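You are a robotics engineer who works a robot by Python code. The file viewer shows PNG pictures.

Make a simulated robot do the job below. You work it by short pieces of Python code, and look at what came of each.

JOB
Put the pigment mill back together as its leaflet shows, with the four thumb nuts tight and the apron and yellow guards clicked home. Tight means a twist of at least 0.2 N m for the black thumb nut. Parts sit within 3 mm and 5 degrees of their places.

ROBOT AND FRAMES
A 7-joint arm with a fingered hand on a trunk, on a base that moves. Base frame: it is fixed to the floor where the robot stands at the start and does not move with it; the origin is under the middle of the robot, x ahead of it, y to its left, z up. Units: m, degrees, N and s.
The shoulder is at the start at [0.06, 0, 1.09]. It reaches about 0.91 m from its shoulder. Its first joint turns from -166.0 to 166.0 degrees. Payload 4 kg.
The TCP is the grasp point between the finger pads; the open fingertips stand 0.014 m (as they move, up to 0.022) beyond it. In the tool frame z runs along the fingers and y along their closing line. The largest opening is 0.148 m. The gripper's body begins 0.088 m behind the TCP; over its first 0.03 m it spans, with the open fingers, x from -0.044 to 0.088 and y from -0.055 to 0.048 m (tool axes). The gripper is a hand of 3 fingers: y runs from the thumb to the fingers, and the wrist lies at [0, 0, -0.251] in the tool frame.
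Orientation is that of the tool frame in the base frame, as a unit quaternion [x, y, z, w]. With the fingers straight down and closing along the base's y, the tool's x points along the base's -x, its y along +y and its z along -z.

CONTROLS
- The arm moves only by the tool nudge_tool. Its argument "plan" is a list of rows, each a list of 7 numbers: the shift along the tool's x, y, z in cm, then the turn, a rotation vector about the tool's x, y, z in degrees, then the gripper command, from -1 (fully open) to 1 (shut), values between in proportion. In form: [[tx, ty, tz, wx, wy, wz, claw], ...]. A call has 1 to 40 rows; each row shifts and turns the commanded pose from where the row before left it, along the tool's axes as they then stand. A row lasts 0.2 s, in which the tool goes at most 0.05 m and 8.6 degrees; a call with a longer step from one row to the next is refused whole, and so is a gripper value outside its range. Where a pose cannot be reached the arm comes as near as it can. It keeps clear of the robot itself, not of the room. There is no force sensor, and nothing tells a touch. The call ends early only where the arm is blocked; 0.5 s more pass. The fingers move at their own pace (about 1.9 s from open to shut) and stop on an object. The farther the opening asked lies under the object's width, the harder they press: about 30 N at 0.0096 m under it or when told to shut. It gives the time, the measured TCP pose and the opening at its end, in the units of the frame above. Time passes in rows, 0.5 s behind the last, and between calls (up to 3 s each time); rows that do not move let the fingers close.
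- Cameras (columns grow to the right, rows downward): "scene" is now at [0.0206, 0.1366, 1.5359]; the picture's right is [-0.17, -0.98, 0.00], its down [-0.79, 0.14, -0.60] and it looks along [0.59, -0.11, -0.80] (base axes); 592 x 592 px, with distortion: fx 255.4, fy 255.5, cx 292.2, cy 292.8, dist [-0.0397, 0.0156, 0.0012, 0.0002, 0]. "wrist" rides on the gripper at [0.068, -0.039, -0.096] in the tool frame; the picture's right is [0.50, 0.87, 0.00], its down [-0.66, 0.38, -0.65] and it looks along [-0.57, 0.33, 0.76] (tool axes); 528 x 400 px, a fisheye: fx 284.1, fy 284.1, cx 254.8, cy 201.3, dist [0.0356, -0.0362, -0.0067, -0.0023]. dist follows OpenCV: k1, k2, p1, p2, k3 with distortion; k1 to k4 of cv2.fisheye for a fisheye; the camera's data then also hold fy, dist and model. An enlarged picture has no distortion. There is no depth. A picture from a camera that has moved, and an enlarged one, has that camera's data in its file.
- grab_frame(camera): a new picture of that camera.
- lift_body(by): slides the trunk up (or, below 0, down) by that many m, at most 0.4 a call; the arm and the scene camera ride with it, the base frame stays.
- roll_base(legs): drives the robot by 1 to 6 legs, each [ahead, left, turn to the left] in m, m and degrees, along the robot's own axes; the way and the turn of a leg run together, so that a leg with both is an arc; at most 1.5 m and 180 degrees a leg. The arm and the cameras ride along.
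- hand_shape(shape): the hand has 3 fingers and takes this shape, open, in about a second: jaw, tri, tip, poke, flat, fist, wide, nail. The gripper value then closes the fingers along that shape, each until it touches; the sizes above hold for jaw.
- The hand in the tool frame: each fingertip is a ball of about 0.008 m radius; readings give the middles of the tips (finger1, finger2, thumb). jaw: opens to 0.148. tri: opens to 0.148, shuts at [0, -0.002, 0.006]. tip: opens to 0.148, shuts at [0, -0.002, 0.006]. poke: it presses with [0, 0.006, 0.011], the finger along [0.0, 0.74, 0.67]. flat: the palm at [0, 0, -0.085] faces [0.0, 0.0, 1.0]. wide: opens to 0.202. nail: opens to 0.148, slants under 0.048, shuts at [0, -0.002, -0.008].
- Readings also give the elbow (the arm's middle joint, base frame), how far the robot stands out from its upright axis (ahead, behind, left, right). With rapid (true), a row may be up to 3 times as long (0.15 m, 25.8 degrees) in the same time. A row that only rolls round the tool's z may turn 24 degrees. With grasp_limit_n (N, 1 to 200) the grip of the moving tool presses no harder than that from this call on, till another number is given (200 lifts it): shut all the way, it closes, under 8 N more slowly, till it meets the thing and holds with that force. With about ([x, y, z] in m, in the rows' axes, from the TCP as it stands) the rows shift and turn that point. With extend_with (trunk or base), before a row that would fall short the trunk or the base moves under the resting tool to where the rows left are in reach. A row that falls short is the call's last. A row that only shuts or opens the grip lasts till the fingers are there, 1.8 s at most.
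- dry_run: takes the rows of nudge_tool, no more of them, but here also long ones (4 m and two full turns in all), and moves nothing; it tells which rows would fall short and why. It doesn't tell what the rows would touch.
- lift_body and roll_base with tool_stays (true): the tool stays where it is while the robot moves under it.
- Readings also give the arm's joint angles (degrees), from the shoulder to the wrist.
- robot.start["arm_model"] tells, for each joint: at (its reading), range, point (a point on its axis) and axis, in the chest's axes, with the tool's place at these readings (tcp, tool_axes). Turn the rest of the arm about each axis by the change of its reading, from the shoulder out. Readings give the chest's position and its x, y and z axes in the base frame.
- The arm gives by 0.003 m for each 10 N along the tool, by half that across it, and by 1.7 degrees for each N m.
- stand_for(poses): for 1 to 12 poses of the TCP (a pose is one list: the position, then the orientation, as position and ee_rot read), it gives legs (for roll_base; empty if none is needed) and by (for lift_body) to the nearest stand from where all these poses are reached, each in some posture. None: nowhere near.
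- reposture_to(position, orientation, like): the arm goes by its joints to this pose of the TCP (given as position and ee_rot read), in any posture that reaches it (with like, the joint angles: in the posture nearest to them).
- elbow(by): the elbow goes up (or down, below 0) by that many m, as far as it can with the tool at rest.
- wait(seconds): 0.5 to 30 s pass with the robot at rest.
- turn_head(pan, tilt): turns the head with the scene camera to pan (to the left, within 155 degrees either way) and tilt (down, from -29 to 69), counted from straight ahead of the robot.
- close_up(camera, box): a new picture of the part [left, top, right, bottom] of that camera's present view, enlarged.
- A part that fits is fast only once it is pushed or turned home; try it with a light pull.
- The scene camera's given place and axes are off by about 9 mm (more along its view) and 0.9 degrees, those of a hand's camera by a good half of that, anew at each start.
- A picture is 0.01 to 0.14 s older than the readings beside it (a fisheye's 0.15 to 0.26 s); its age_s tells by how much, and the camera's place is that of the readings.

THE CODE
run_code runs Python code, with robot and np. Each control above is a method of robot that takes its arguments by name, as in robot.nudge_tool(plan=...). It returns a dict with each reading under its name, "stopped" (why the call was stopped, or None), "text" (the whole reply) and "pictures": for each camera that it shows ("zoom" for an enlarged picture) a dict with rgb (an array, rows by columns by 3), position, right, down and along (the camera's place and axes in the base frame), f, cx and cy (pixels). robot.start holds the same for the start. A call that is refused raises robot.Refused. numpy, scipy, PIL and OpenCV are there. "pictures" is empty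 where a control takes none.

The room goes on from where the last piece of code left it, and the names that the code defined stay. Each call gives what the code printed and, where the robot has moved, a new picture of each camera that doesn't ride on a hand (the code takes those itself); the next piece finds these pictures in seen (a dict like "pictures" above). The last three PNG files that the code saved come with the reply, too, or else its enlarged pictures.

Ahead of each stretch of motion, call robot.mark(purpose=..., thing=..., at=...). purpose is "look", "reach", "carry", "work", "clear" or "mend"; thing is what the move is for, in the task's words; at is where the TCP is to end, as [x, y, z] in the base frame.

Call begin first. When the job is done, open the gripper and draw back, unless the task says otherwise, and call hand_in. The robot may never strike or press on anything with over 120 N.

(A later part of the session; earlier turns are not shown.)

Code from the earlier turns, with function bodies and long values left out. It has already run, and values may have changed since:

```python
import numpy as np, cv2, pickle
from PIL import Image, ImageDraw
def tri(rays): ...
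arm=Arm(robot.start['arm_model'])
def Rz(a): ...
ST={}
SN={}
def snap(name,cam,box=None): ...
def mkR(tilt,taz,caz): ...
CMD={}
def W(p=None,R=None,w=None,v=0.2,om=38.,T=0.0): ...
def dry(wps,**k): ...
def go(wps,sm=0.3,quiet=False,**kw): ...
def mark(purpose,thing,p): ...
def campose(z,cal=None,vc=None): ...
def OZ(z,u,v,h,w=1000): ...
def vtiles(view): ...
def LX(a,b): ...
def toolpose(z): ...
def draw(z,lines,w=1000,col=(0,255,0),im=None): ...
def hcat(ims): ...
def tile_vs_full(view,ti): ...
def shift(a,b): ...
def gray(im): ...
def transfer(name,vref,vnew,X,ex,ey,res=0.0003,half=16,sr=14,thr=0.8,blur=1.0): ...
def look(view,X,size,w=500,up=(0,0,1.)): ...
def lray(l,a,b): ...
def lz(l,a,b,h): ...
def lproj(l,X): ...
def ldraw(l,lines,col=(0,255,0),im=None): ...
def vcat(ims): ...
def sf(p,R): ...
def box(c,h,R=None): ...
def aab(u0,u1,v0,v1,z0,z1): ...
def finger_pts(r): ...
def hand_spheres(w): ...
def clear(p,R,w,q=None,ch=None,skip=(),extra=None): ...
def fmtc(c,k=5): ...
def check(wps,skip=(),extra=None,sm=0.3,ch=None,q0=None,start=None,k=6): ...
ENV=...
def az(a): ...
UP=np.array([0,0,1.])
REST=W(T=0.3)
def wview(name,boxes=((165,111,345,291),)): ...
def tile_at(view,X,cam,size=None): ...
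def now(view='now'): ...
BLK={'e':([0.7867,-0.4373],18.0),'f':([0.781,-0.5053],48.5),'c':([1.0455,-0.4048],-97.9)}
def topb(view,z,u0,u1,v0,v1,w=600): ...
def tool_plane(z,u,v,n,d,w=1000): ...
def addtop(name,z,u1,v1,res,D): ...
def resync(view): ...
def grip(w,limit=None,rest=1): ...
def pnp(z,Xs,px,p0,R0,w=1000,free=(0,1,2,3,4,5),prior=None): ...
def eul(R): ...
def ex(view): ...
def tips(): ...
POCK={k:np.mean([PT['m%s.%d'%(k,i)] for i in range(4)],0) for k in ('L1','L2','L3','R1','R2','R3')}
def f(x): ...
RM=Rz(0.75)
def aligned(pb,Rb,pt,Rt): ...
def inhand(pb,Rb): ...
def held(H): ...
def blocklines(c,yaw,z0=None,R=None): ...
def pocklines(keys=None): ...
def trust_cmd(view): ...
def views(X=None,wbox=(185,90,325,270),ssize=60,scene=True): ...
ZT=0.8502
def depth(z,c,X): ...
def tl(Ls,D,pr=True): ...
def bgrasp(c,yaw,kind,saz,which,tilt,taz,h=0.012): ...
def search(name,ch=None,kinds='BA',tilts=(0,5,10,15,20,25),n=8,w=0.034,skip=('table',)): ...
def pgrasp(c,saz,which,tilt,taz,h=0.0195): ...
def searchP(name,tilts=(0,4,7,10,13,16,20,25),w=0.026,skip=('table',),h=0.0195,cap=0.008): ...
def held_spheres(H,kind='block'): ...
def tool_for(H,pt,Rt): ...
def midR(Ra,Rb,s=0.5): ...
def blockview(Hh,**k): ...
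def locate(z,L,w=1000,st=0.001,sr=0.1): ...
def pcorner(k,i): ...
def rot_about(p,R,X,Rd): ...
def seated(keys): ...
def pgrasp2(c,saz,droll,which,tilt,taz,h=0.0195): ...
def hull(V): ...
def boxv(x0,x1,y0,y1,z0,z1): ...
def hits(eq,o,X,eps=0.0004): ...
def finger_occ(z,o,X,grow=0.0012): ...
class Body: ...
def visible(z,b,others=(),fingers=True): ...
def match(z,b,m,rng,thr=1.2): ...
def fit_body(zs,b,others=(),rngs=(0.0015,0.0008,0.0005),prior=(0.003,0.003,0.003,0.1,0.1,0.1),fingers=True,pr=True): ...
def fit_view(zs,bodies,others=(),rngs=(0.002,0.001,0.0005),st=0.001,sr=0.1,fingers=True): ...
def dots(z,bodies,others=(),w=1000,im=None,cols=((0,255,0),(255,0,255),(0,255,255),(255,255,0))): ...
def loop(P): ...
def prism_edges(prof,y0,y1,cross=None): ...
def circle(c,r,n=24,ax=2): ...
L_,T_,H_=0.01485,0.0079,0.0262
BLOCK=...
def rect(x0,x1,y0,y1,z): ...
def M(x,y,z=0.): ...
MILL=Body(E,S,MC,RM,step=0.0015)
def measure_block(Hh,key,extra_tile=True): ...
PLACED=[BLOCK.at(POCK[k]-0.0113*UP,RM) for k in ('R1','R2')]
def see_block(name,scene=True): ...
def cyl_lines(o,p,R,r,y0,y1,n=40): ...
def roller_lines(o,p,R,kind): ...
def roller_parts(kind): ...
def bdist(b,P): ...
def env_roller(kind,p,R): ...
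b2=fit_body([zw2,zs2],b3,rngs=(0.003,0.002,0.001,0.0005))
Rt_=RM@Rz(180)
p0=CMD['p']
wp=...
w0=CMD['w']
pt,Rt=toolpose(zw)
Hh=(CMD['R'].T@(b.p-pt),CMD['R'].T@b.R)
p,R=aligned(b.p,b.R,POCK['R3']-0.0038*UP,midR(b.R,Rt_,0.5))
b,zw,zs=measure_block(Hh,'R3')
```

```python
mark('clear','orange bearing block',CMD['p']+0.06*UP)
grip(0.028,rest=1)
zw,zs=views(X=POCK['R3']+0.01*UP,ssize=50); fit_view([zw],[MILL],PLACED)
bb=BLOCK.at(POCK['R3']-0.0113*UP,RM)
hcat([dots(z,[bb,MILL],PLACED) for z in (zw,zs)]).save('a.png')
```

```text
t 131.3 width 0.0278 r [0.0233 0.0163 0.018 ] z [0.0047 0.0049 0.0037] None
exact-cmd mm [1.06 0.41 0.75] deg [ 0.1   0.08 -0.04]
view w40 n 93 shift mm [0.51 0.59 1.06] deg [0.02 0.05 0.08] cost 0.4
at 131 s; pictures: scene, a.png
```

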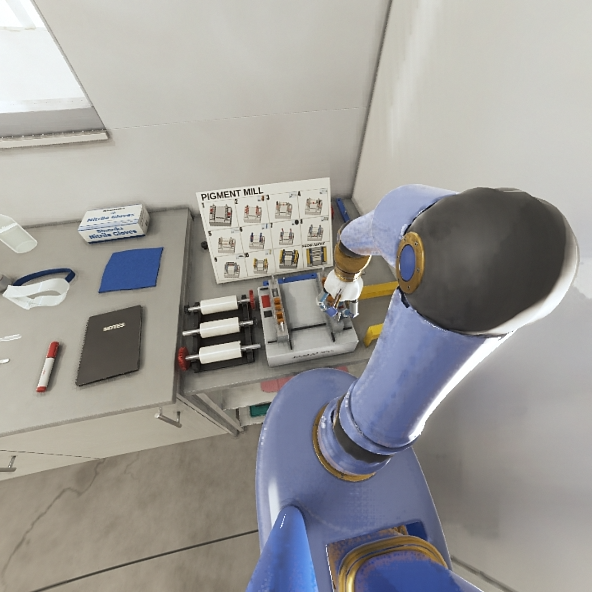

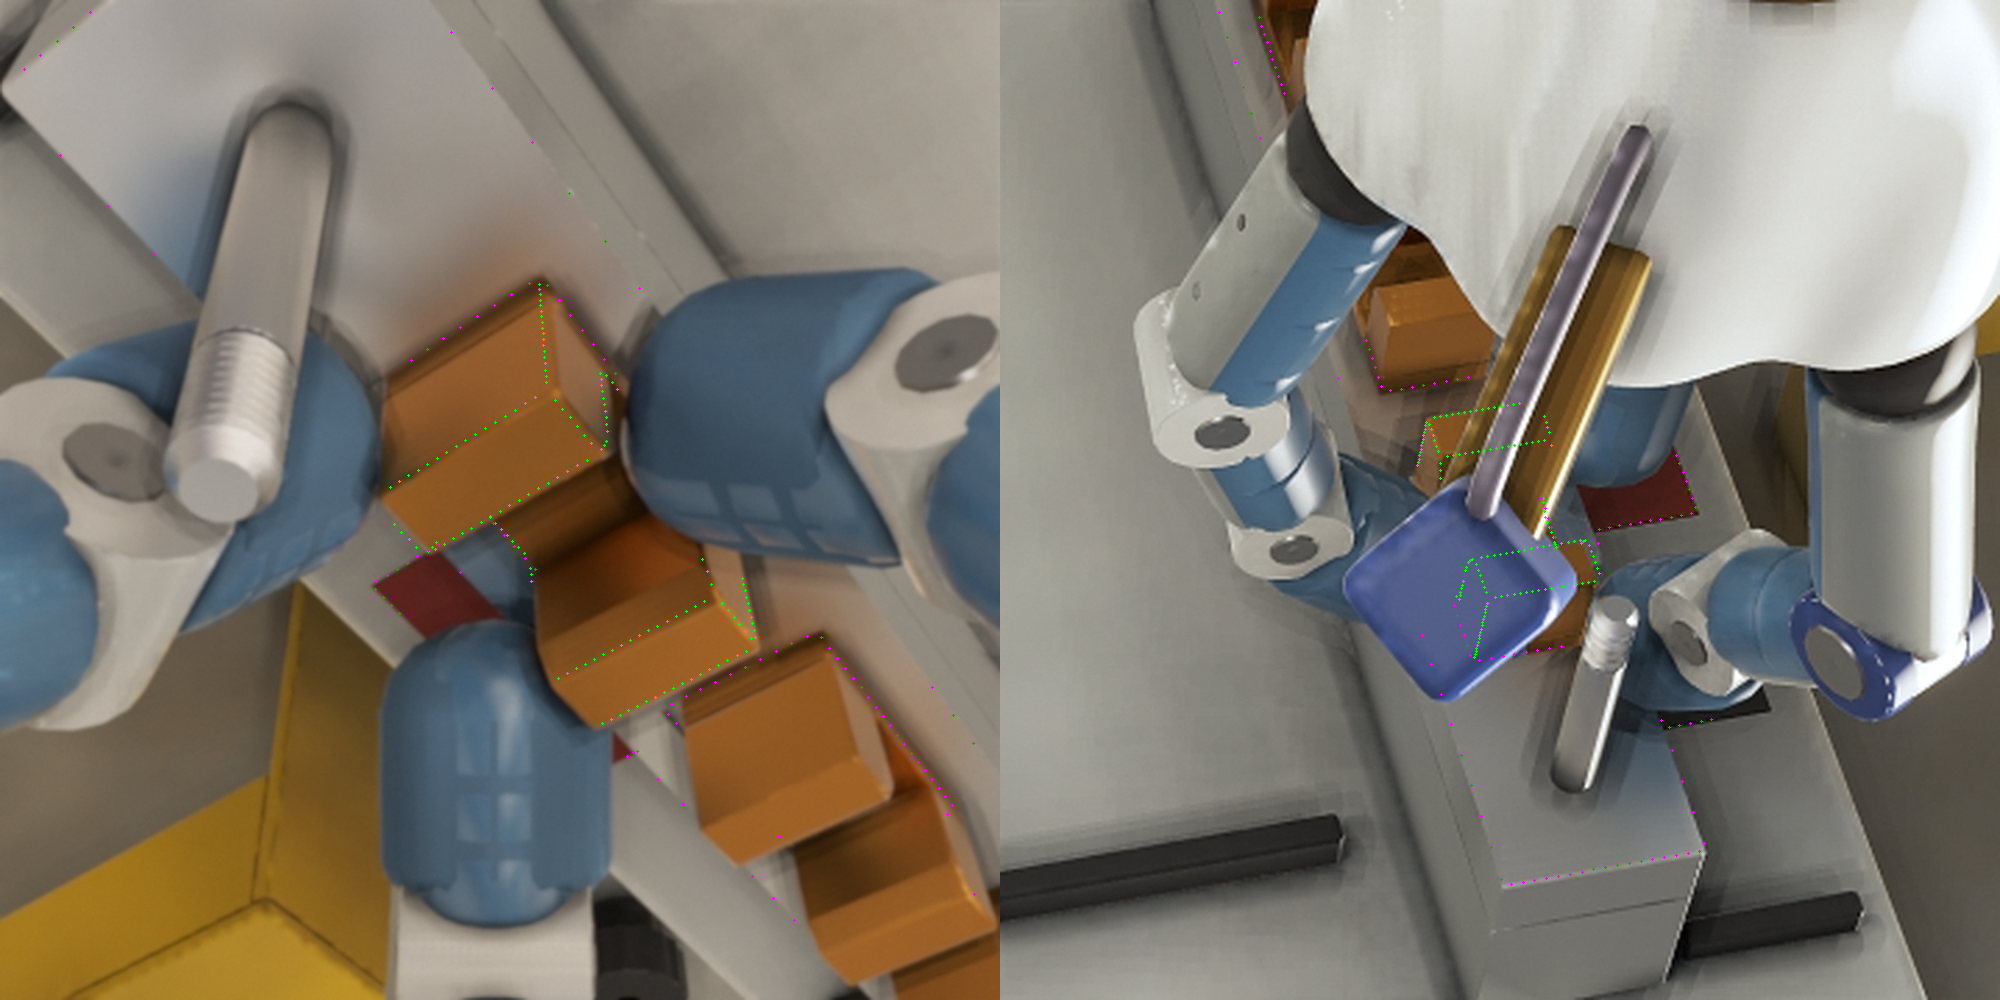

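```python
PLACED.append(bb); ENV['blkR3']=box(POCK['R3']+0.0075*UP,[0.015,0.008,0.0075],RM)
for v in ('w3','w27'): print(v,campose(vtiles(v)[0])[0],[z['box'] for z in vtiles(v)])
l1=look('w3',[1.15,0.0,0.86],0.4,w=1000); l2=look('w27',[1.13,0.0,0.87],0.35,w=1000)
hcat([l1['im'],l2['im']]).save('a.png')
hcat([look('s0',[1.1,0.1,0.87],0.25,w=700)['im'],look('s3',[1.1,0.1,0.87],0.25,w=700)['im']]).save('b.png')
for k in ('robot x, y, heading','stands out','chest position'): print(k,ST.get(k))
print(ST.keys())
```

```text
w3 [ 0.9779 -0.2819  1.4031] [[30, 40, 118, 128], [30, 110, 118, 198], [30, 180, 118, 268], [30, 250, 118, 338], [30, 312, 118, 400], [80, 40, 168, 128], [80, 110, 168, 198], [80, 180, 168, 268], [80, 250, 168, 338], [80, 312, 168, 400], [150, 40, 238, 128], [150, 110, 238, 198], [150, 180, 238, 268], [150, 250, 238, 338], [150, 312, 238, 400], [220, 40, 308, 128], [220, 110, 308, 198], [220, 180, 308, 268], [220, 250, 308, 338], [220, 312, 308, 400], [270, 40, 358, 128], [270, 110, 358, 198], [270, 180, 358, 268], [270, 250, 358, 338], [270, 312, 358, 400], None]
w27 [ 1.052  -0.4712  1.0464] [None, (185, 90, 325, 270), [0, 150, 330, 400], [0, 180, 80, 260], [0, 230, 80, 310], [0, 300, 100, 400], [100, 130, 200, 230], [100, 220, 250, 400]]
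robot x, y, heading [0.3222, -0.1602, 11.2]
stands out [0.413, 0.333, 0.325, 0.308]
chest position [0.3221, -0.1603, 1.0898]
dict_keys(['stopped', 't', 'position', 'ee_rot', 'width', 'shape', 'fingertips', 'joint angles', 'elbow', 'trunk travel left (down, up)', 'robot x, y, heading', 'stands out', 'chest position', 'chest axes', 'head pan, tilt', "joints allow a turn about the tool's z of"])
at 131 s; pictures: a.png, b.png
```

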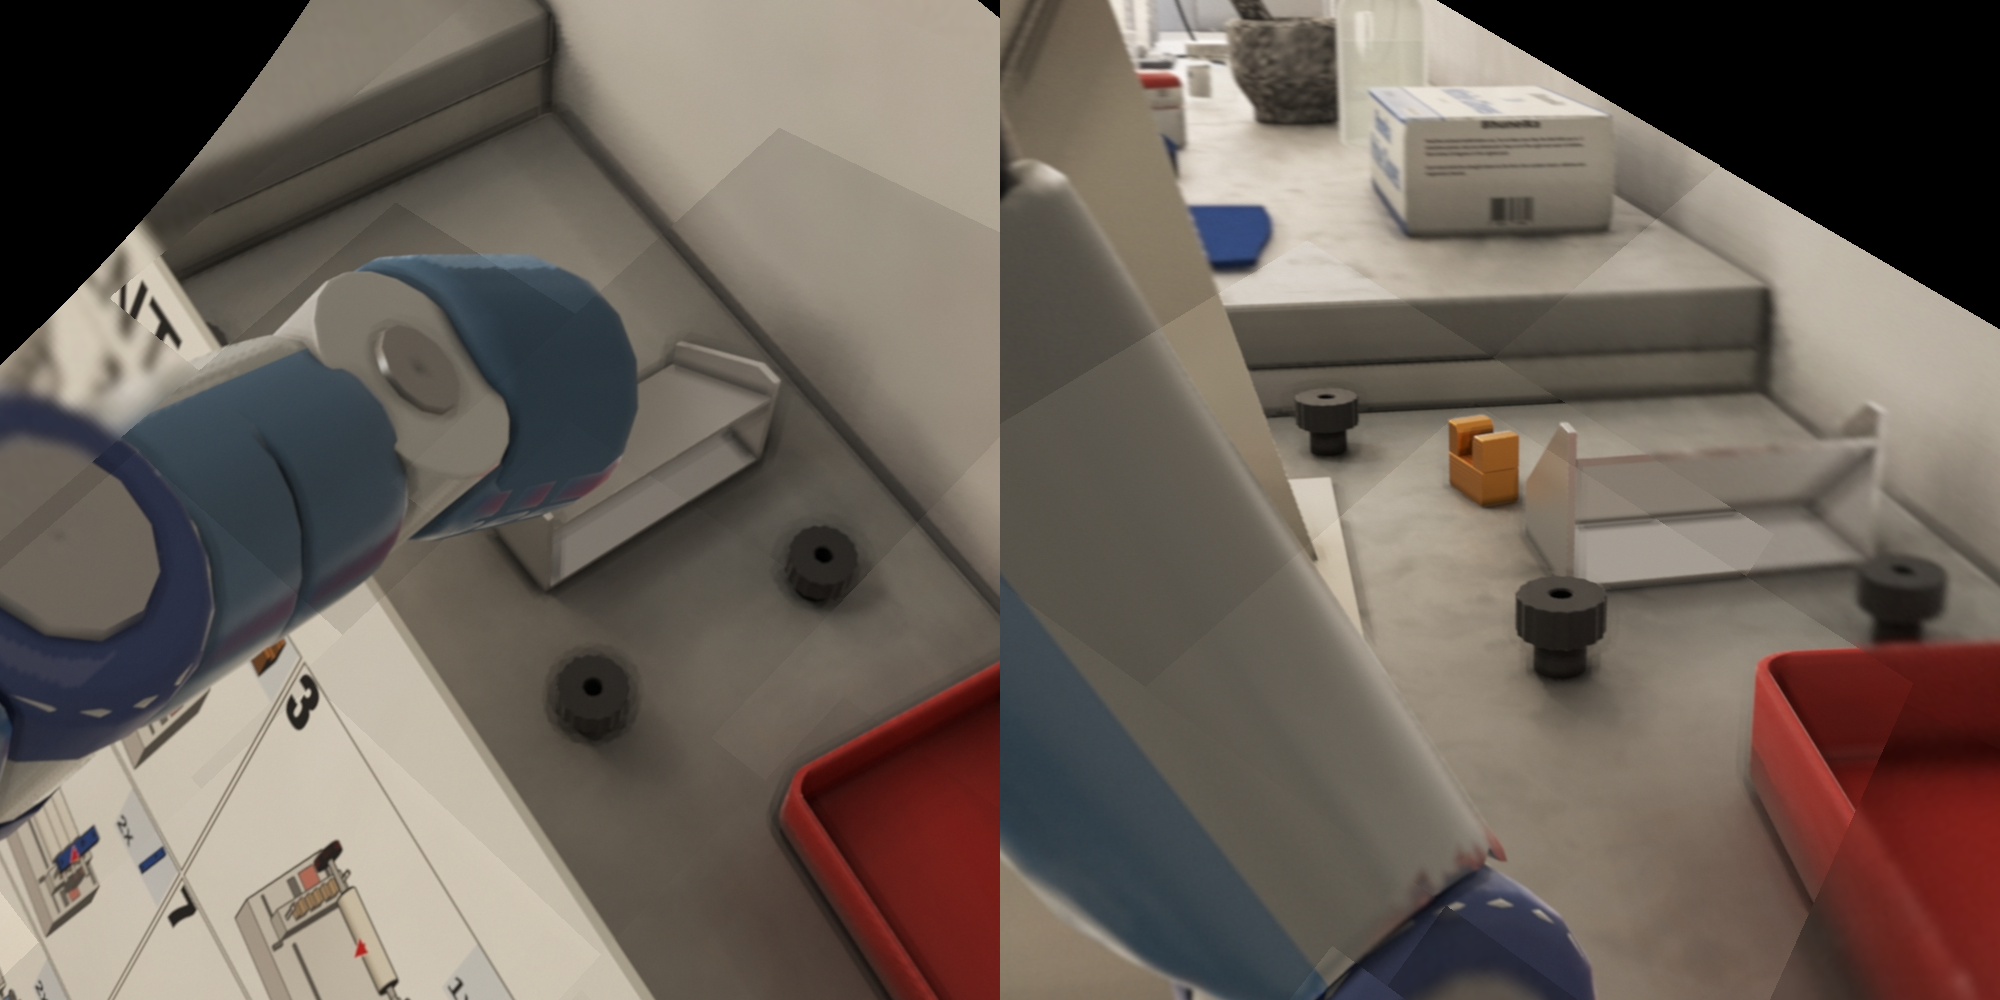

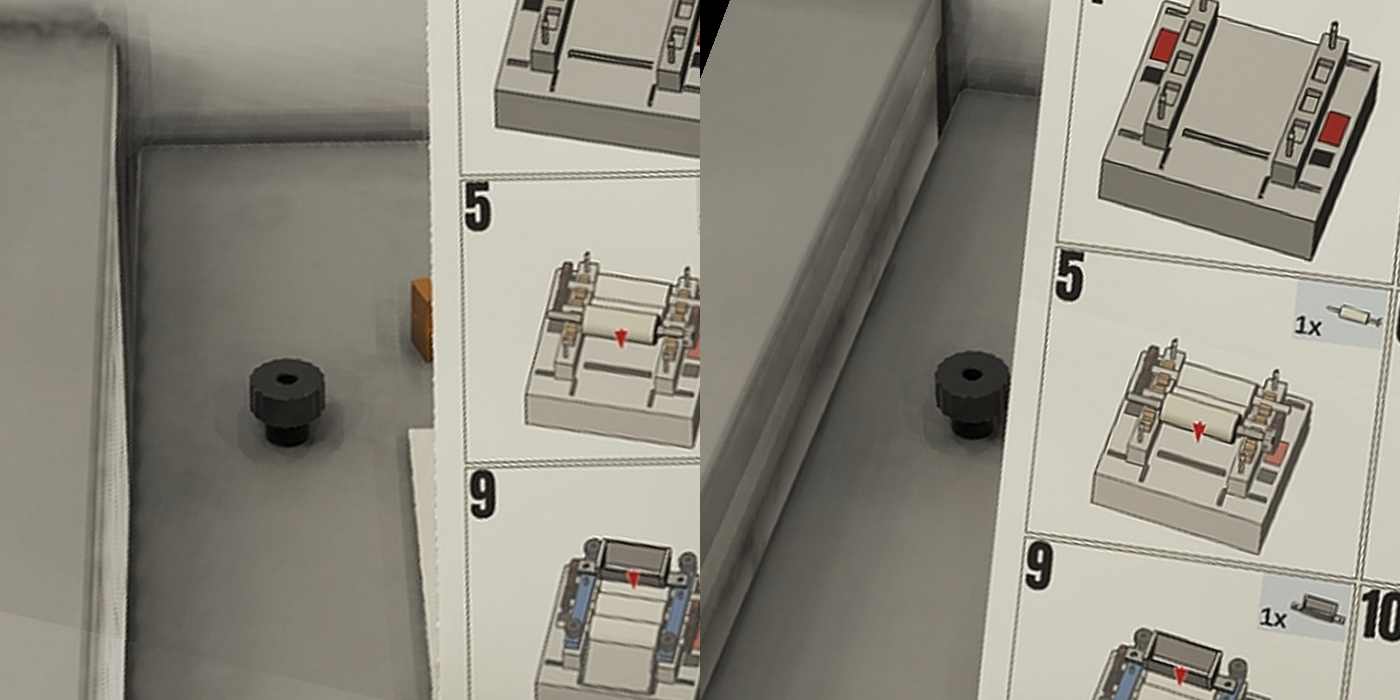

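```python
print('nut1',tri([lray(l1,822,554),lray(l2,903,569)]))
print('nut2',tri([lray(l1,592,687),lray(l2,560,593)]))
l0=look('s0',[1.1,0.1,0.87],0.25,w=700)
print('nutL',tri([lray(l0,287,379),lray(l2,326,396)]))
print('apron near top',tri([lray(l1,549,516),lray(l2,570,428)]))
print('apron far top',tri([lray(l1,776,378),lray(l2,880,406)]))
print('apron near foot',tri([lray(l1,550,588),lray(l2,578,588)]))
print('apron far low top',lz(l1,680,344,ZT+0.015))
print('block b corners',[lz(l2,a,b_,h) for a,b_,h in ((451,420,ZT+H_),(486,416,ZT+H_),(518,435,ZT+H_),(480,441,ZT+H_),(452,487,ZT),(482,506,ZT),(517,500,ZT))])
print(tri([lray(l0,412,282),lray(l2,451,420)]))
print('foot corner',lz(l2,331,479,ZT+0.004),lz(l0,409,429,ZT+0.004),'rib end',lz(l2,316,557,ZT+0.004))
print(ENV['leaflet'],ENV['leaffoot'])
print(arm.rng, arm.P, arm.A)
```

```text
nut1 (array([ 1.2377, -0.0923,  0.8749]), [0.00018651558337260895, 0.00018651558337246034])
nut2 (array([ 1.1323, -0.093 ,  0.875 ]), [5.9357110138210734e-05, 5.9357110138505386e-05])
nutL (array([1.0757, 0.1228, 0.8746]), [0.0006470240611439365, 0.0006470240611440613])
apron near top (array([ 1.1461, -0.04  ,  0.908 ]), [0.0002559993221575797, 0.0002559993221572904])
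apron far top (array([ 1.2529, -0.0333,  0.9082]), [0.00031642167900132386, 0.00031642167900143044])
apron near foot (array([ 1.1487, -0.0409,  0.8526]), [0.0006449146745576263, 0.0006449146745576919])
apron far low top [1.2532 0.0235 0.8652]
block b corners [array([1.123 , 0.0764, 0.8764]), array([1.1375, 0.0795, 0.8764]), array([1.1457, 0.0528, 0.8764]), array([1.1302, 0.0478, 0.8764]), array([1.1223, 0.0708, 0.8502]), array([1.1308, 0.0474, 0.8502]), array([1.1453, 0.0518, 0.8502])]
(array([1.1246, 0.0763, 0.8793]), [0.003246348275346333, 0.0032463482753463126])
foot corner [1.0747 0.0769 0.8542] [1.0725 0.0798 0.8542] rib end [ 1.0651 -0.0034  0.8542]
{'c': array([ 0.9605, -0.13  ,  0.984 ]), 'h': array([0.002, 0.208, 0.151]), 'R': array([[ 0.8659, -0.0152,  0.4999],
       [ 0.0131,  0.9999,  0.0076],
       [-0.5   ,  0.    ,  0.866 ]])} {'c': array([ 0.98 , -0.13 ,  0.854]), 'h': array([0.095, 0.208, 0.003]), 'R': array([[ 0.9999, -0.0152,  0.    ],
       [ 0.0152,  0.9999,  0.    ],
       [ 0.    ,  0.    ,  1.    ]])}
[[-164.  164.]
 [ -84.  118.]
 [-147.  147.]
 [   2.  147.]
 [-164.  164.]
 [-115.  115.]
 [-172.  172.]] [[ 0.06    0.     -0.1617]
 [ 0.06    0.      0.0002]
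 [ 0.0675 -0.0203  0.0988]
 [ 0.1116 -0.0917  0.322 ]
 [ 0.1847 -0.165   0.3584]
 [ 0.3454 -0.3151  0.3585]
 [ 0.3455 -0.3151  0.2885]] [[ 0.      0.     -1.    ]
 [ 0.9385  0.3452  0.    ]
 [ 0.0741 -0.2014  0.9767]
 [ 0.6794  0.7272  0.0984]
 [ 0.7307 -0.6827  0.0005]
 [ 0.6827  0.7307  0.0004]
 [ 0.0006  0.     -1.    ]]
at 131 s; pictures: none, as the robot has not moved
```

```python
ims=[Image.fromarray(robot.start['pictures']['wrist']['rgb'])]+[Image.fromarray(SN[v]['rgb']) for v in ('w0','w2','w4','w5','w7','w10','w12','w14','w17','w20','w22') if v in SN]
vcat([hcat(ims[:4]),hcat(ims[4:8]),hcat(ims[8:])]).save('a.png')
hcat([Image.fromarray(robot.start['pictures']['scene']['rgb']).resize((1000,1000),Image.LANCZOS),Image.fromarray(SN['s40']['rgb']).resize((1000,1000),Image.LANCZOS)]).save('b.png')
print(robot.start['text'][:1500])
print(sorted({tuple(z['st']['stands out']) for z in SN.values() if 'stands out' in z['st']}))
```

```text
t: 0.0
position: [0.3454, -0.3153, 1.1967]
ee_rot: [0.001, 1.0, 0.0, 0.0]
width: 0.1479
shape: jaw
fingertips: [[0.0706, 0.0406, 0.0063], [-0.071, 0.0417, 0.0056], [0.0, -0.0821, 0.0061]]
joint angles: [69.8, 12.4, 27.3, 78.9, -5.6, 90.0, -133.0]
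elbow: [0.1102, -0.093, 1.4127]
trunk travel left (down, up): [-0.525, 0.065]
robot x, y, heading: [-0.0004, 0.0013, 0.1]
stands out: [0.428, 0.285, 0.325, 0.406]
chest position: [0.0002, 0.0007, 1.0908]
chest axes: [[1.0, 0.0, 0.0], [0.0, 1.0, 0.0], [0.0, 0.0, 1.0]]
head pan, tilt: [-10.1, 53.0]
[(0.411, 0.333, 0.325, 0.308), (0.413, 0.333, 0.325, 0.308), (0.415, 0.333, 0.325, 0.308), (0.428, 0.285, 0.325, 0.406), (0.43, 0.333, 0.325, 0.308), (0.431, 0.333, 0.325, 0.308), (0.432, 0.333, 0.325, 0.308), (0.489, 0.333, 0.325, 0.308), (0.49, 0.333, 0.325, 0.308), (0.491, 0.333, 0.325, 0.308), (0.499, 0.333, 0.325, 0.308), (0.499, 0.333, 0.326, 0.308), (0.5, 0.333, 0.325, 0.308), (0.501, 0.333, 0.325, 0.308), (0.521, 0.333, 0.325, 0.308), (0.544, 0.333, 0.325, 0.308), (0.545, 0.333, 0.325, 0.308), (0.571, 0.333, 0.325, 0.328), (0.571, 0.333, 0.325, 0.331), (0.584, 0.333, 0.325, 0.308), (0.585, 0.333, 0.325, 0.308), (0.615, 0.333, 0.325, 0.308), (0.623, 0.333, 0.325, 0.308), (0.625, 0.333, 0.325, 0.308), (0.734, 0.333, 0.325, 0.333), (0.735, 0.333, 0.325, 0.328), (0.791, 0.333, 0.325, 0.308), (0.807, 0.285, 0.325, 0.261), (0.807, 0.322, 0.325, 0.308), (0.807, 0.333, 0.325, 0.308), (0.808, 0.322, 0.324, 0.308), (0.813, 0.333, 0.325, 0.308)]
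at 131 s; pictures: b.png
```

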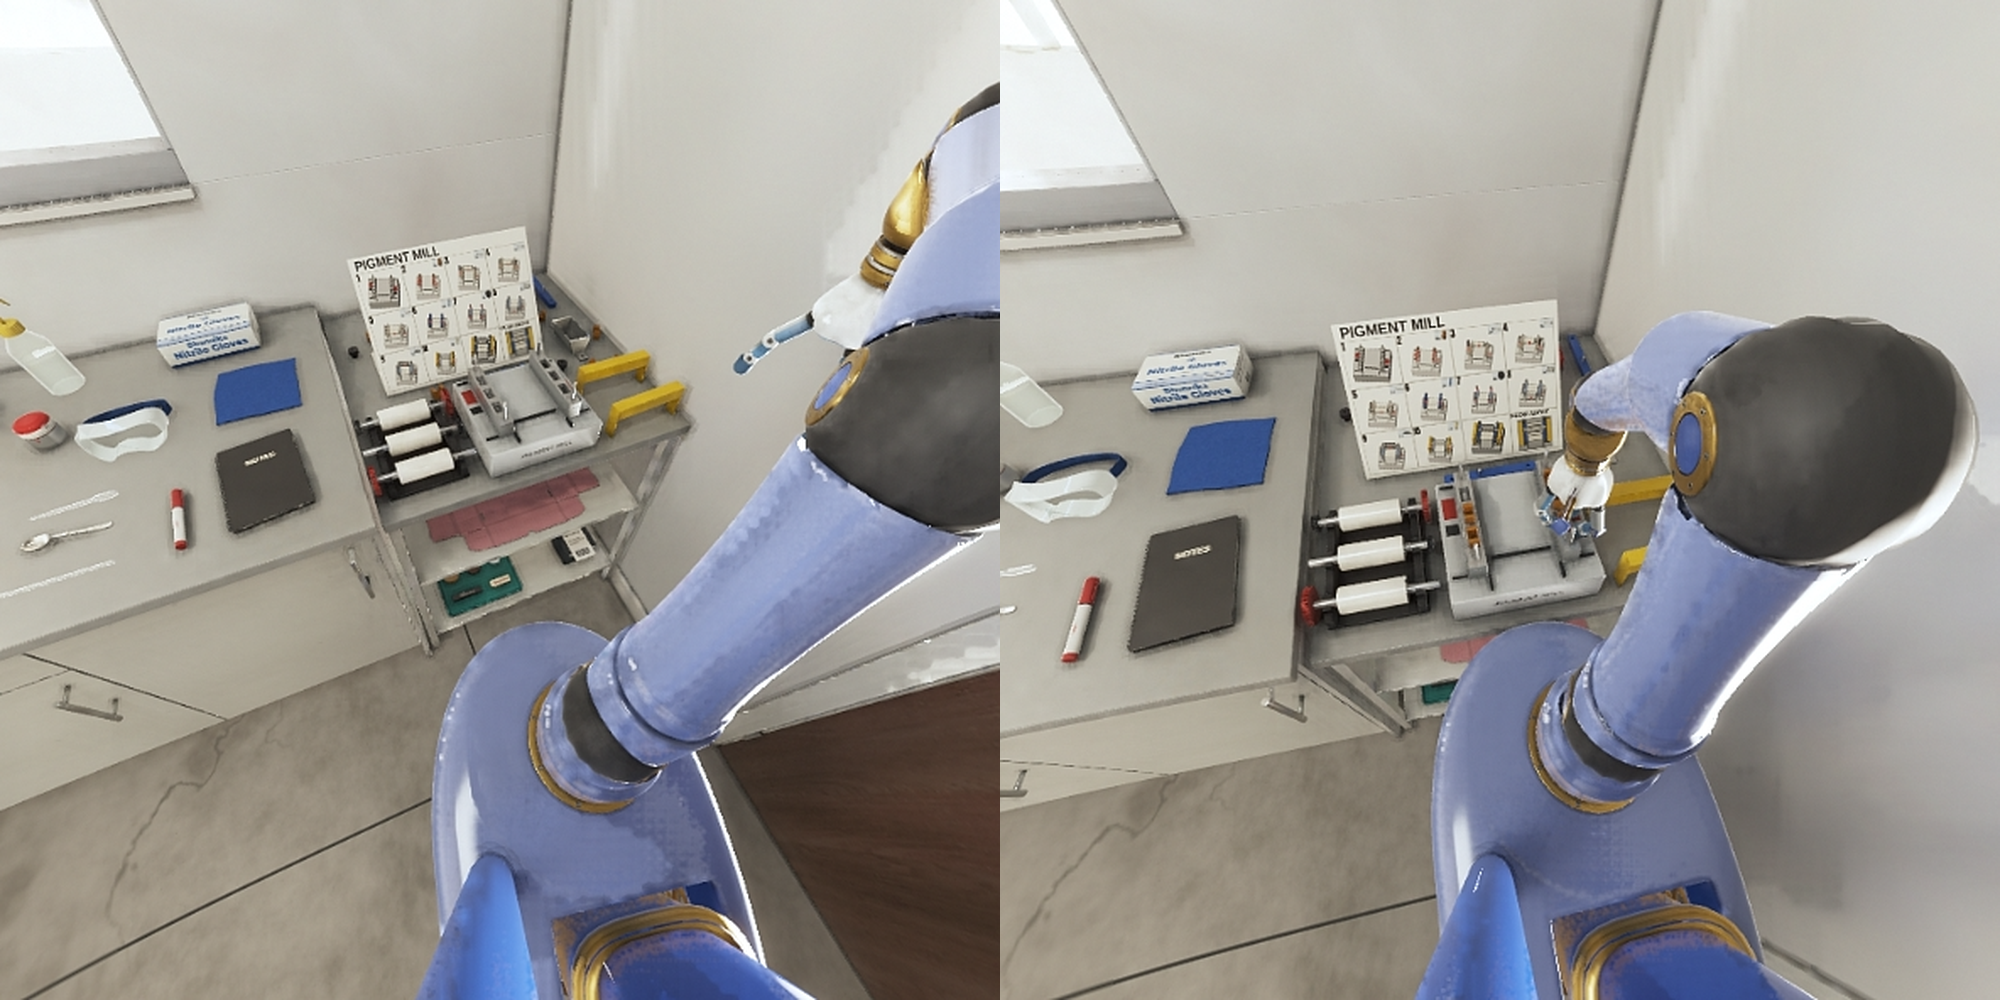

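```python
p0=CMD['p']; Rl=mkR(0,0,80); pl=np.array([0.45,0.09,1.07])
wp=[W(p0+np.array([0,0,0.065]),None,0.028,v=0.12),W(np.array([0.58,-0.12,1.07]),midR(CMD['R'],Rl,0.4),0.04,v=0.24),W(pl,Rl,0.045,v=0.24),REST]
check(wp,skip=('railR',)); dry(wp)
mark('look','room for the base beside the cabinet',pl)
go(wp)
wview('w41',((100,0,400,230),)); ex('w41')
hcat([draw(SN['w41'],[]),draw(SN['w41_0'],[])]).save('a.png')
```

```text
15 rows; ik err 0.0 mm q end [ 26. -33.  75. 118.  33.  74.  76.] | blkR3 -1(f1@0), studR3 7(th@0), blkR2 9(f2@0), mill 36(th@0), blkR1 43(f2@0), studL3 53(f1@6)
15 rows: every row is in reach
fingertips at the last pose, as now bent (base frame): [[0.442, 0.191, 1.065], [0.424, 0.162, 1.065], [0.407, 0.187, 1.066]]
err mm [ 0.4474  0.3082 -0.9   ] deg [-0.4703 -0.0429 -0.0636]
t 134.3 stopped None p [0.4504 0.0903 1.0691] z [ 0.0007 -0.0082 -1.    ] y [ 0.7653 -0.6436  0.0059] w 0.0445 jaw
  q [17.9, -18.3, 77.0, 118.0, 19.1, 67.7, 90.6] elbow [ 0.2621 -0.159   1.4143] tips [[0.0262, 0.0152, 0.0069], [-0.0261, 0.0151, 0.0058], [0.0, -0.0299, 0.0059]]
exact-cmd mm [ 1.42  0.13 -1.29] deg [-0.39 -0.05 -0.02]
at 134 s; pictures: scene, a.png
```

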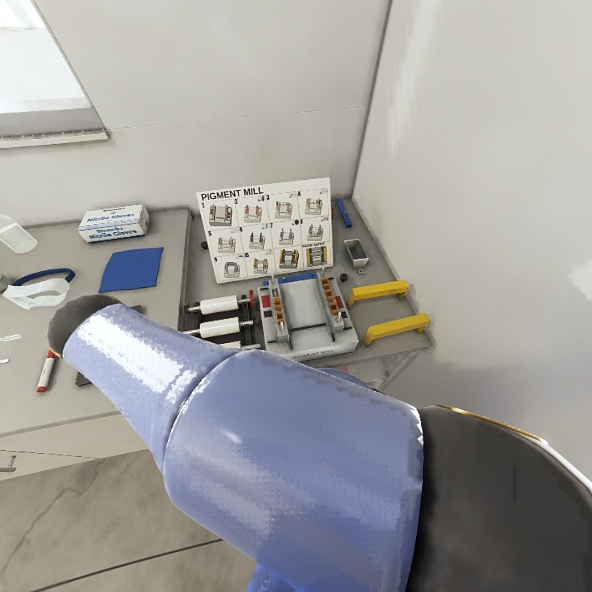

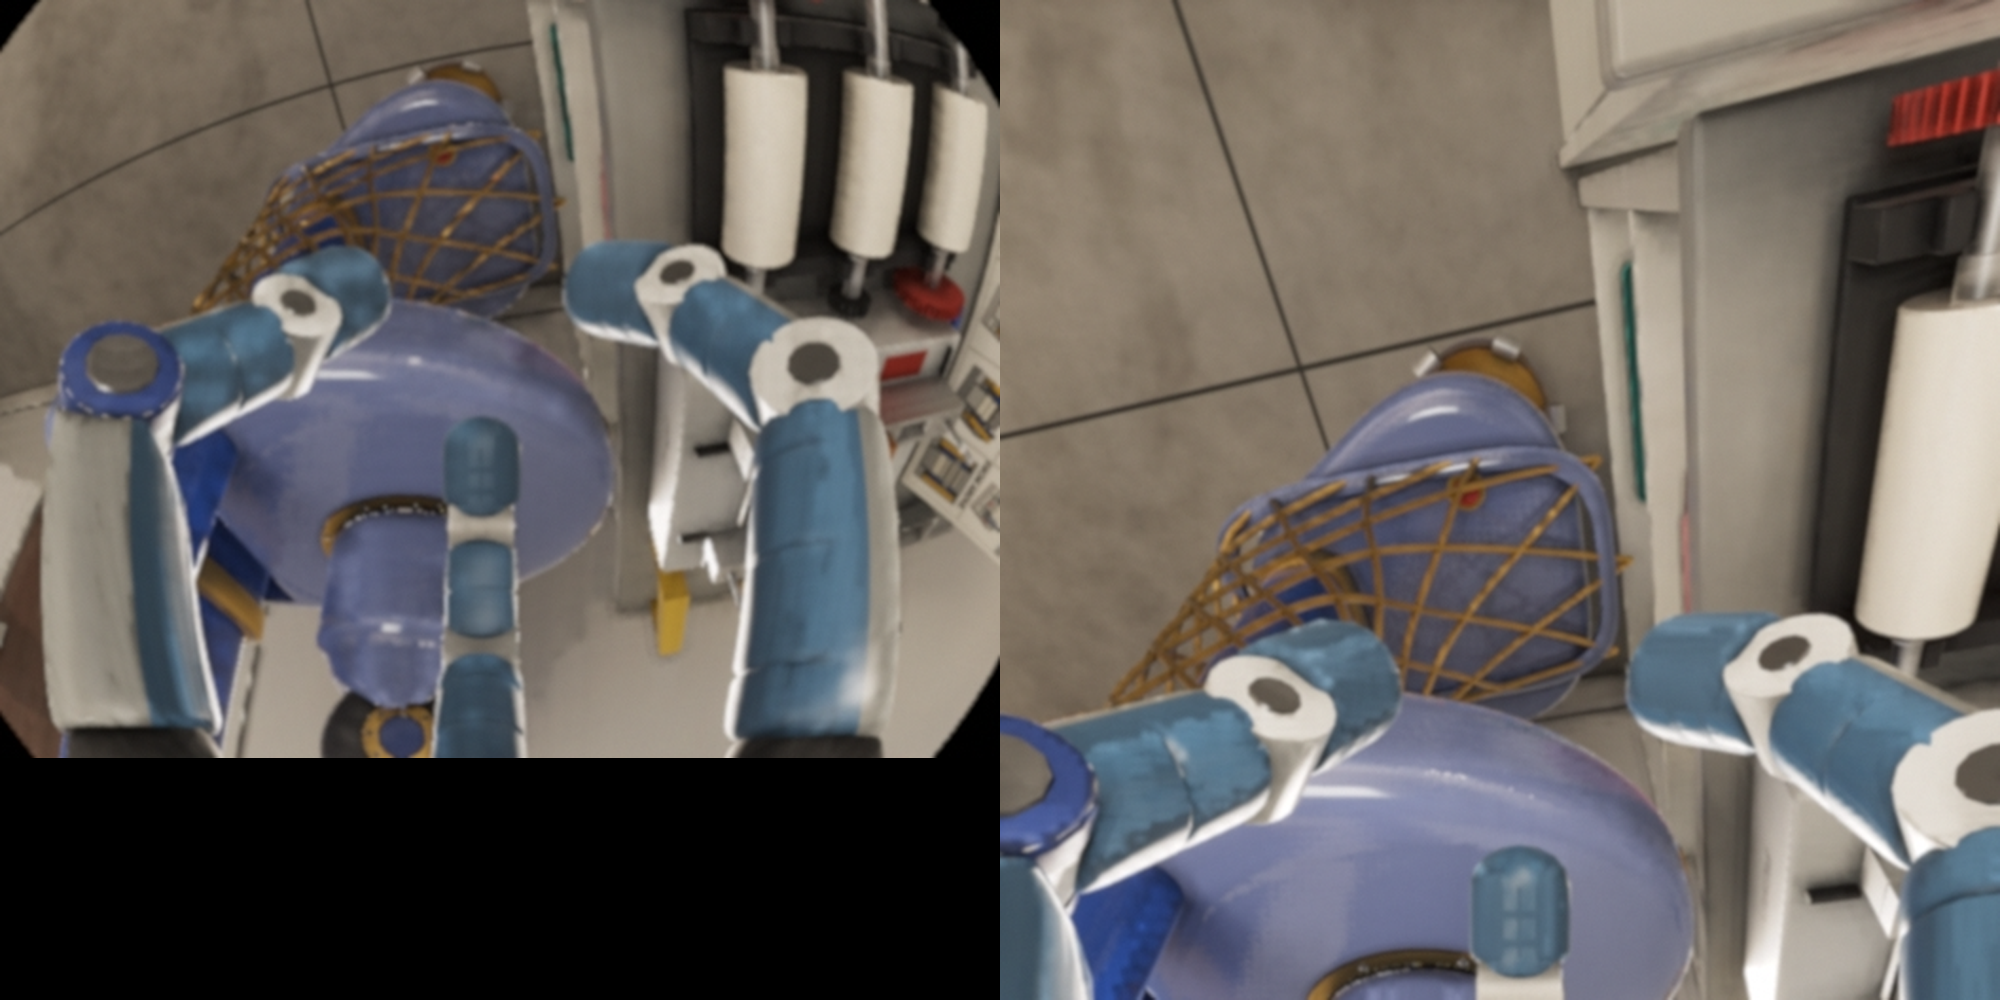

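```python
z=SN['w41_0']; o,_=campose(z); print(o)
for nm,q,hs in (('wheel outer',(505,342),(0.0,0.06,0.12)),('wheel front',(563,412),(0,0.06,0.12)),('rim corner',(600,480),(0.15,0.25,0.35,0.45)),('rim front',(618,560),(0.15,0.25,0.35,0.45)),('spike',(632,560),(0.15,0.25,0.35,0.45)),('spike0',(600,461),(0.15,0.25,0.35,0.45)),('rim left',(480,447),(0.15,0.25,0.35,0.45)),('rim rear',(250,495),(0.15,0.25,0.35,0.45)),('cab corner',(561,150),(0,)),('cab',(551,5),(0,)),('counter edge',(607,70),(0.9,)),('shelf',(592,230),(0.12,0.2)),('shelf2',(615,480),(0.12,0.2)),('table edge',(690,480),(0.85,)),('nose',(690,900),(0.85,0.88,0.91)),('plat left',(420,697),(0.85,0.88,0.91))):
    print(nm,[OZ(z,*q,h)[:2].round(3) for h in hs])
for bx in ((180,20,330,170),(250,150,370,270)): snap('w41_%d'%len(vtiles('w41')),'wrist',bx)
print(ST['stands out'])
hcat([draw(z_,[]) for z_ in vtiles('w41')[-2:]]).save('a.png')
```

```text
[0.4658 0.1631 1.1581]
wheel outer [array([0.414, 0.024]), array([0.417, 0.031]), array([0.419, 0.039])]
wheel front [array([ 0.482, -0.078]), array([ 0.481, -0.065]), array([ 0.48 , -0.053])]
rim corner [array([ 0.518, -0.138]), array([ 0.512, -0.109]), array([ 0.507, -0.079]), array([ 0.502, -0.049])]
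rim front [array([ 0.531, -0.255]), array([ 0.525, -0.214]), array([ 0.518, -0.172]), array([ 0.512, -0.131])]
spike [array([ 0.552, -0.259]), array([ 0.543, -0.217]), array([ 0.535, -0.175]), array([ 0.526, -0.133])]
spike0 [array([ 0.52 , -0.114]), array([ 0.515, -0.087]), array([ 0.509, -0.059]), array([ 0.504, -0.032])]
rim left [array([ 0.364, -0.067]), array([ 0.374, -0.044]), array([ 0.384, -0.022]), array([0.394, 0.001])]
rim rear [array([ 0.034, -0.068]), array([ 0.077, -0.045]), array([ 0.12 , -0.022]), array([0.162, 0.001])]
cab corner [array([0.521, 0.205])]
cab [array([0.527, 0.323])]
counter edge [array([0.492, 0.185])]
shelf [array([0.54 , 0.127]), array([0.535, 0.13 ])]
shelf2 [array([ 0.54 , -0.151]), array([ 0.534, -0.127])]
table edge [array([0.519, 0.064])]
nose [array([ 0.512, -0.207]), array([ 0.507, -0.171]), array([ 0.503, -0.135])]
plat left [array([ 0.377, -0.018]), array([ 0.386, -0.001]), array([0.394, 0.017])]
[0.261, 0.333, 0.42, 0.308]
at 134 s; pictures: a.png
```

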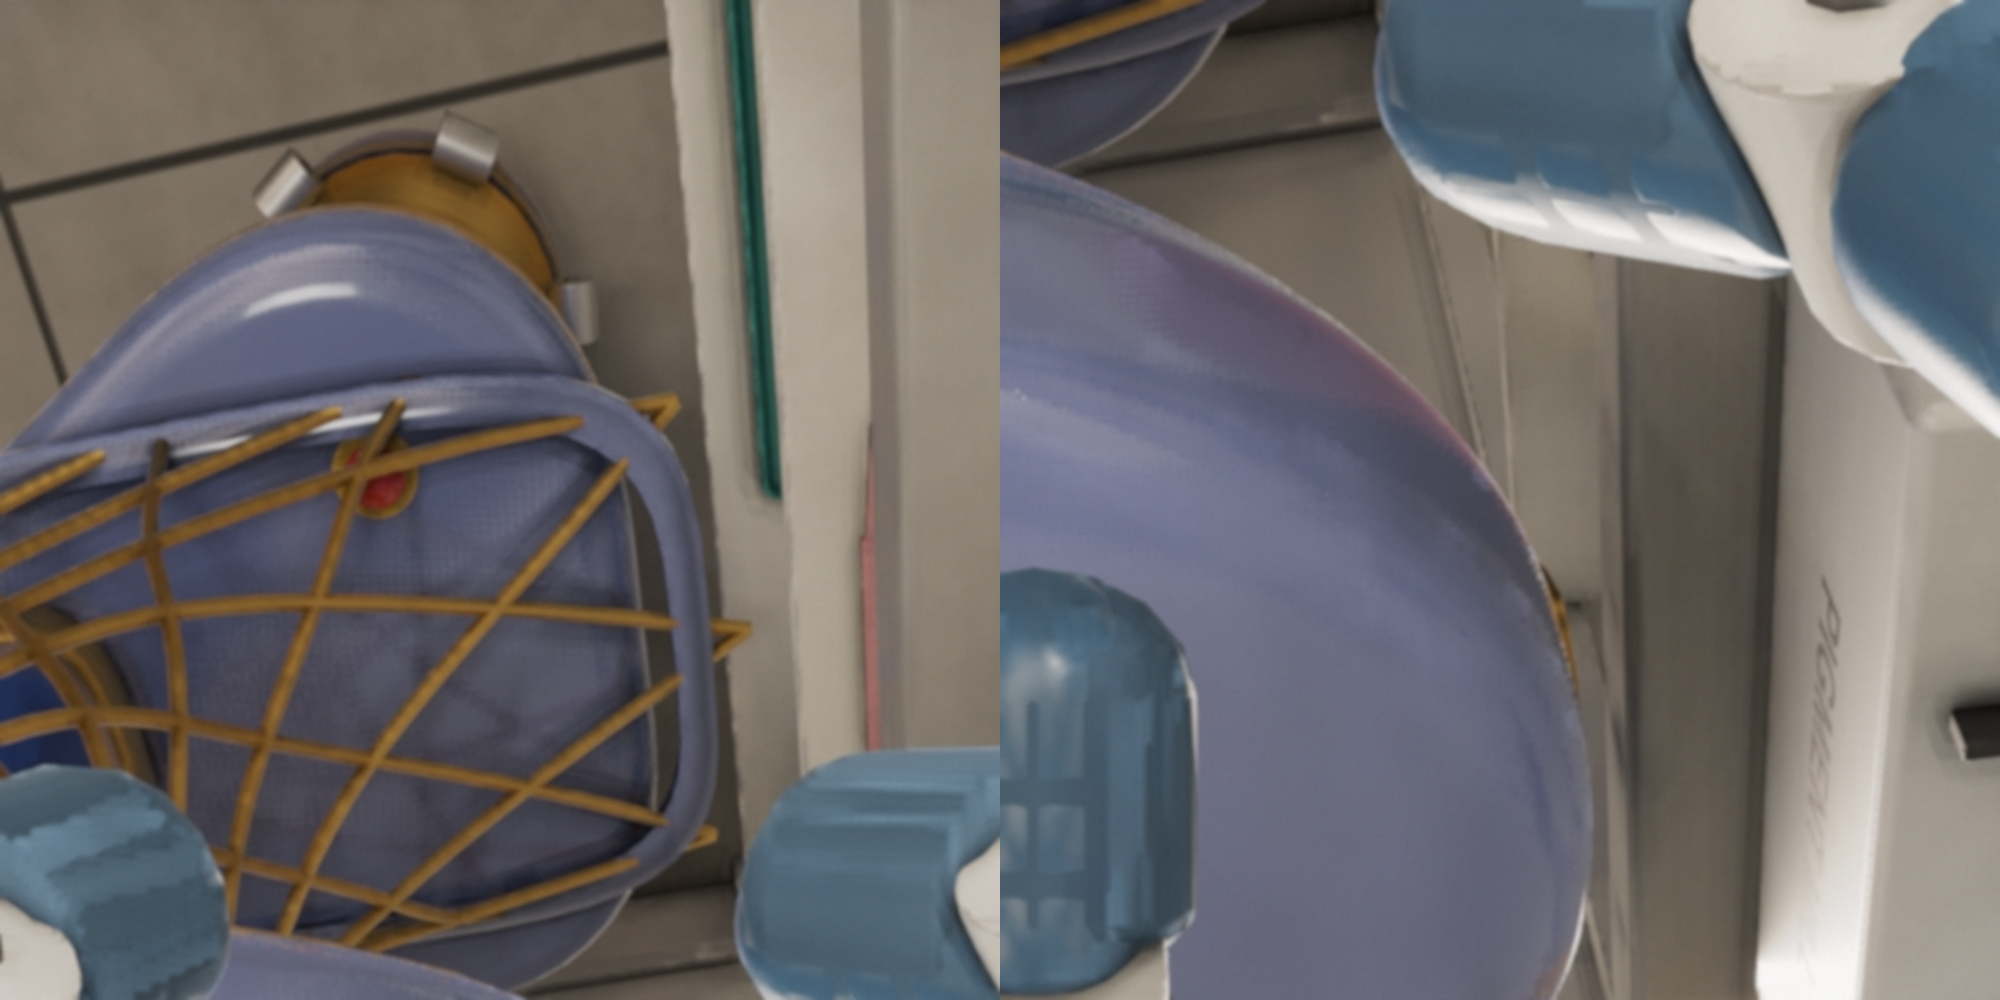

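```python
# ribs from the side view
l3=look('w27',[1.0,-0.1,0.98],0.5,w=1000); l3['im'].save('a.png')
zb=[z for z in vtiles('w27') if z['box'] is not None]
bb0=fit_body(zb,BLOCK.at([1.134,0.063,ZT],Rz(108)),prior=(0.003,0.003,0.0002,0.003,0.003,0.1),fingers=False); print(bb0.p,eul(bb0.R))
BLK['b']=(bb0.p[:2],eul(bb0.R)[2])
l4=look('w27',bb0.p+0.01*UP,0.08,w=600); ldraw(l4,bb0.lines()).save('b.png')
sc=SN['s40']
print('platform',[OZ(sc,*q,0.87)[:2].round(3) for q in ((530,622),(480,650),(455,700),(437,770),(433,830))])
```

```text
fit: n [265, 245, 261] moved mm [-0.33  0.54  0.24] deg [-0.04 -0.02 -0.64] sd [0.09 0.54 0.18] [0.14 0.13 0.18] cost 0.39
[1.1337 0.0635 0.8504] [ -0.01   0.04 107.36]
platform [array([ 0.523, -0.185]), array([ 0.494, -0.099]), array([ 0.429, -0.051]), array([ 0.345, -0.016]), array([ 0.281, -0.004])]
at 134 s; pictures: a.png, b.png
```

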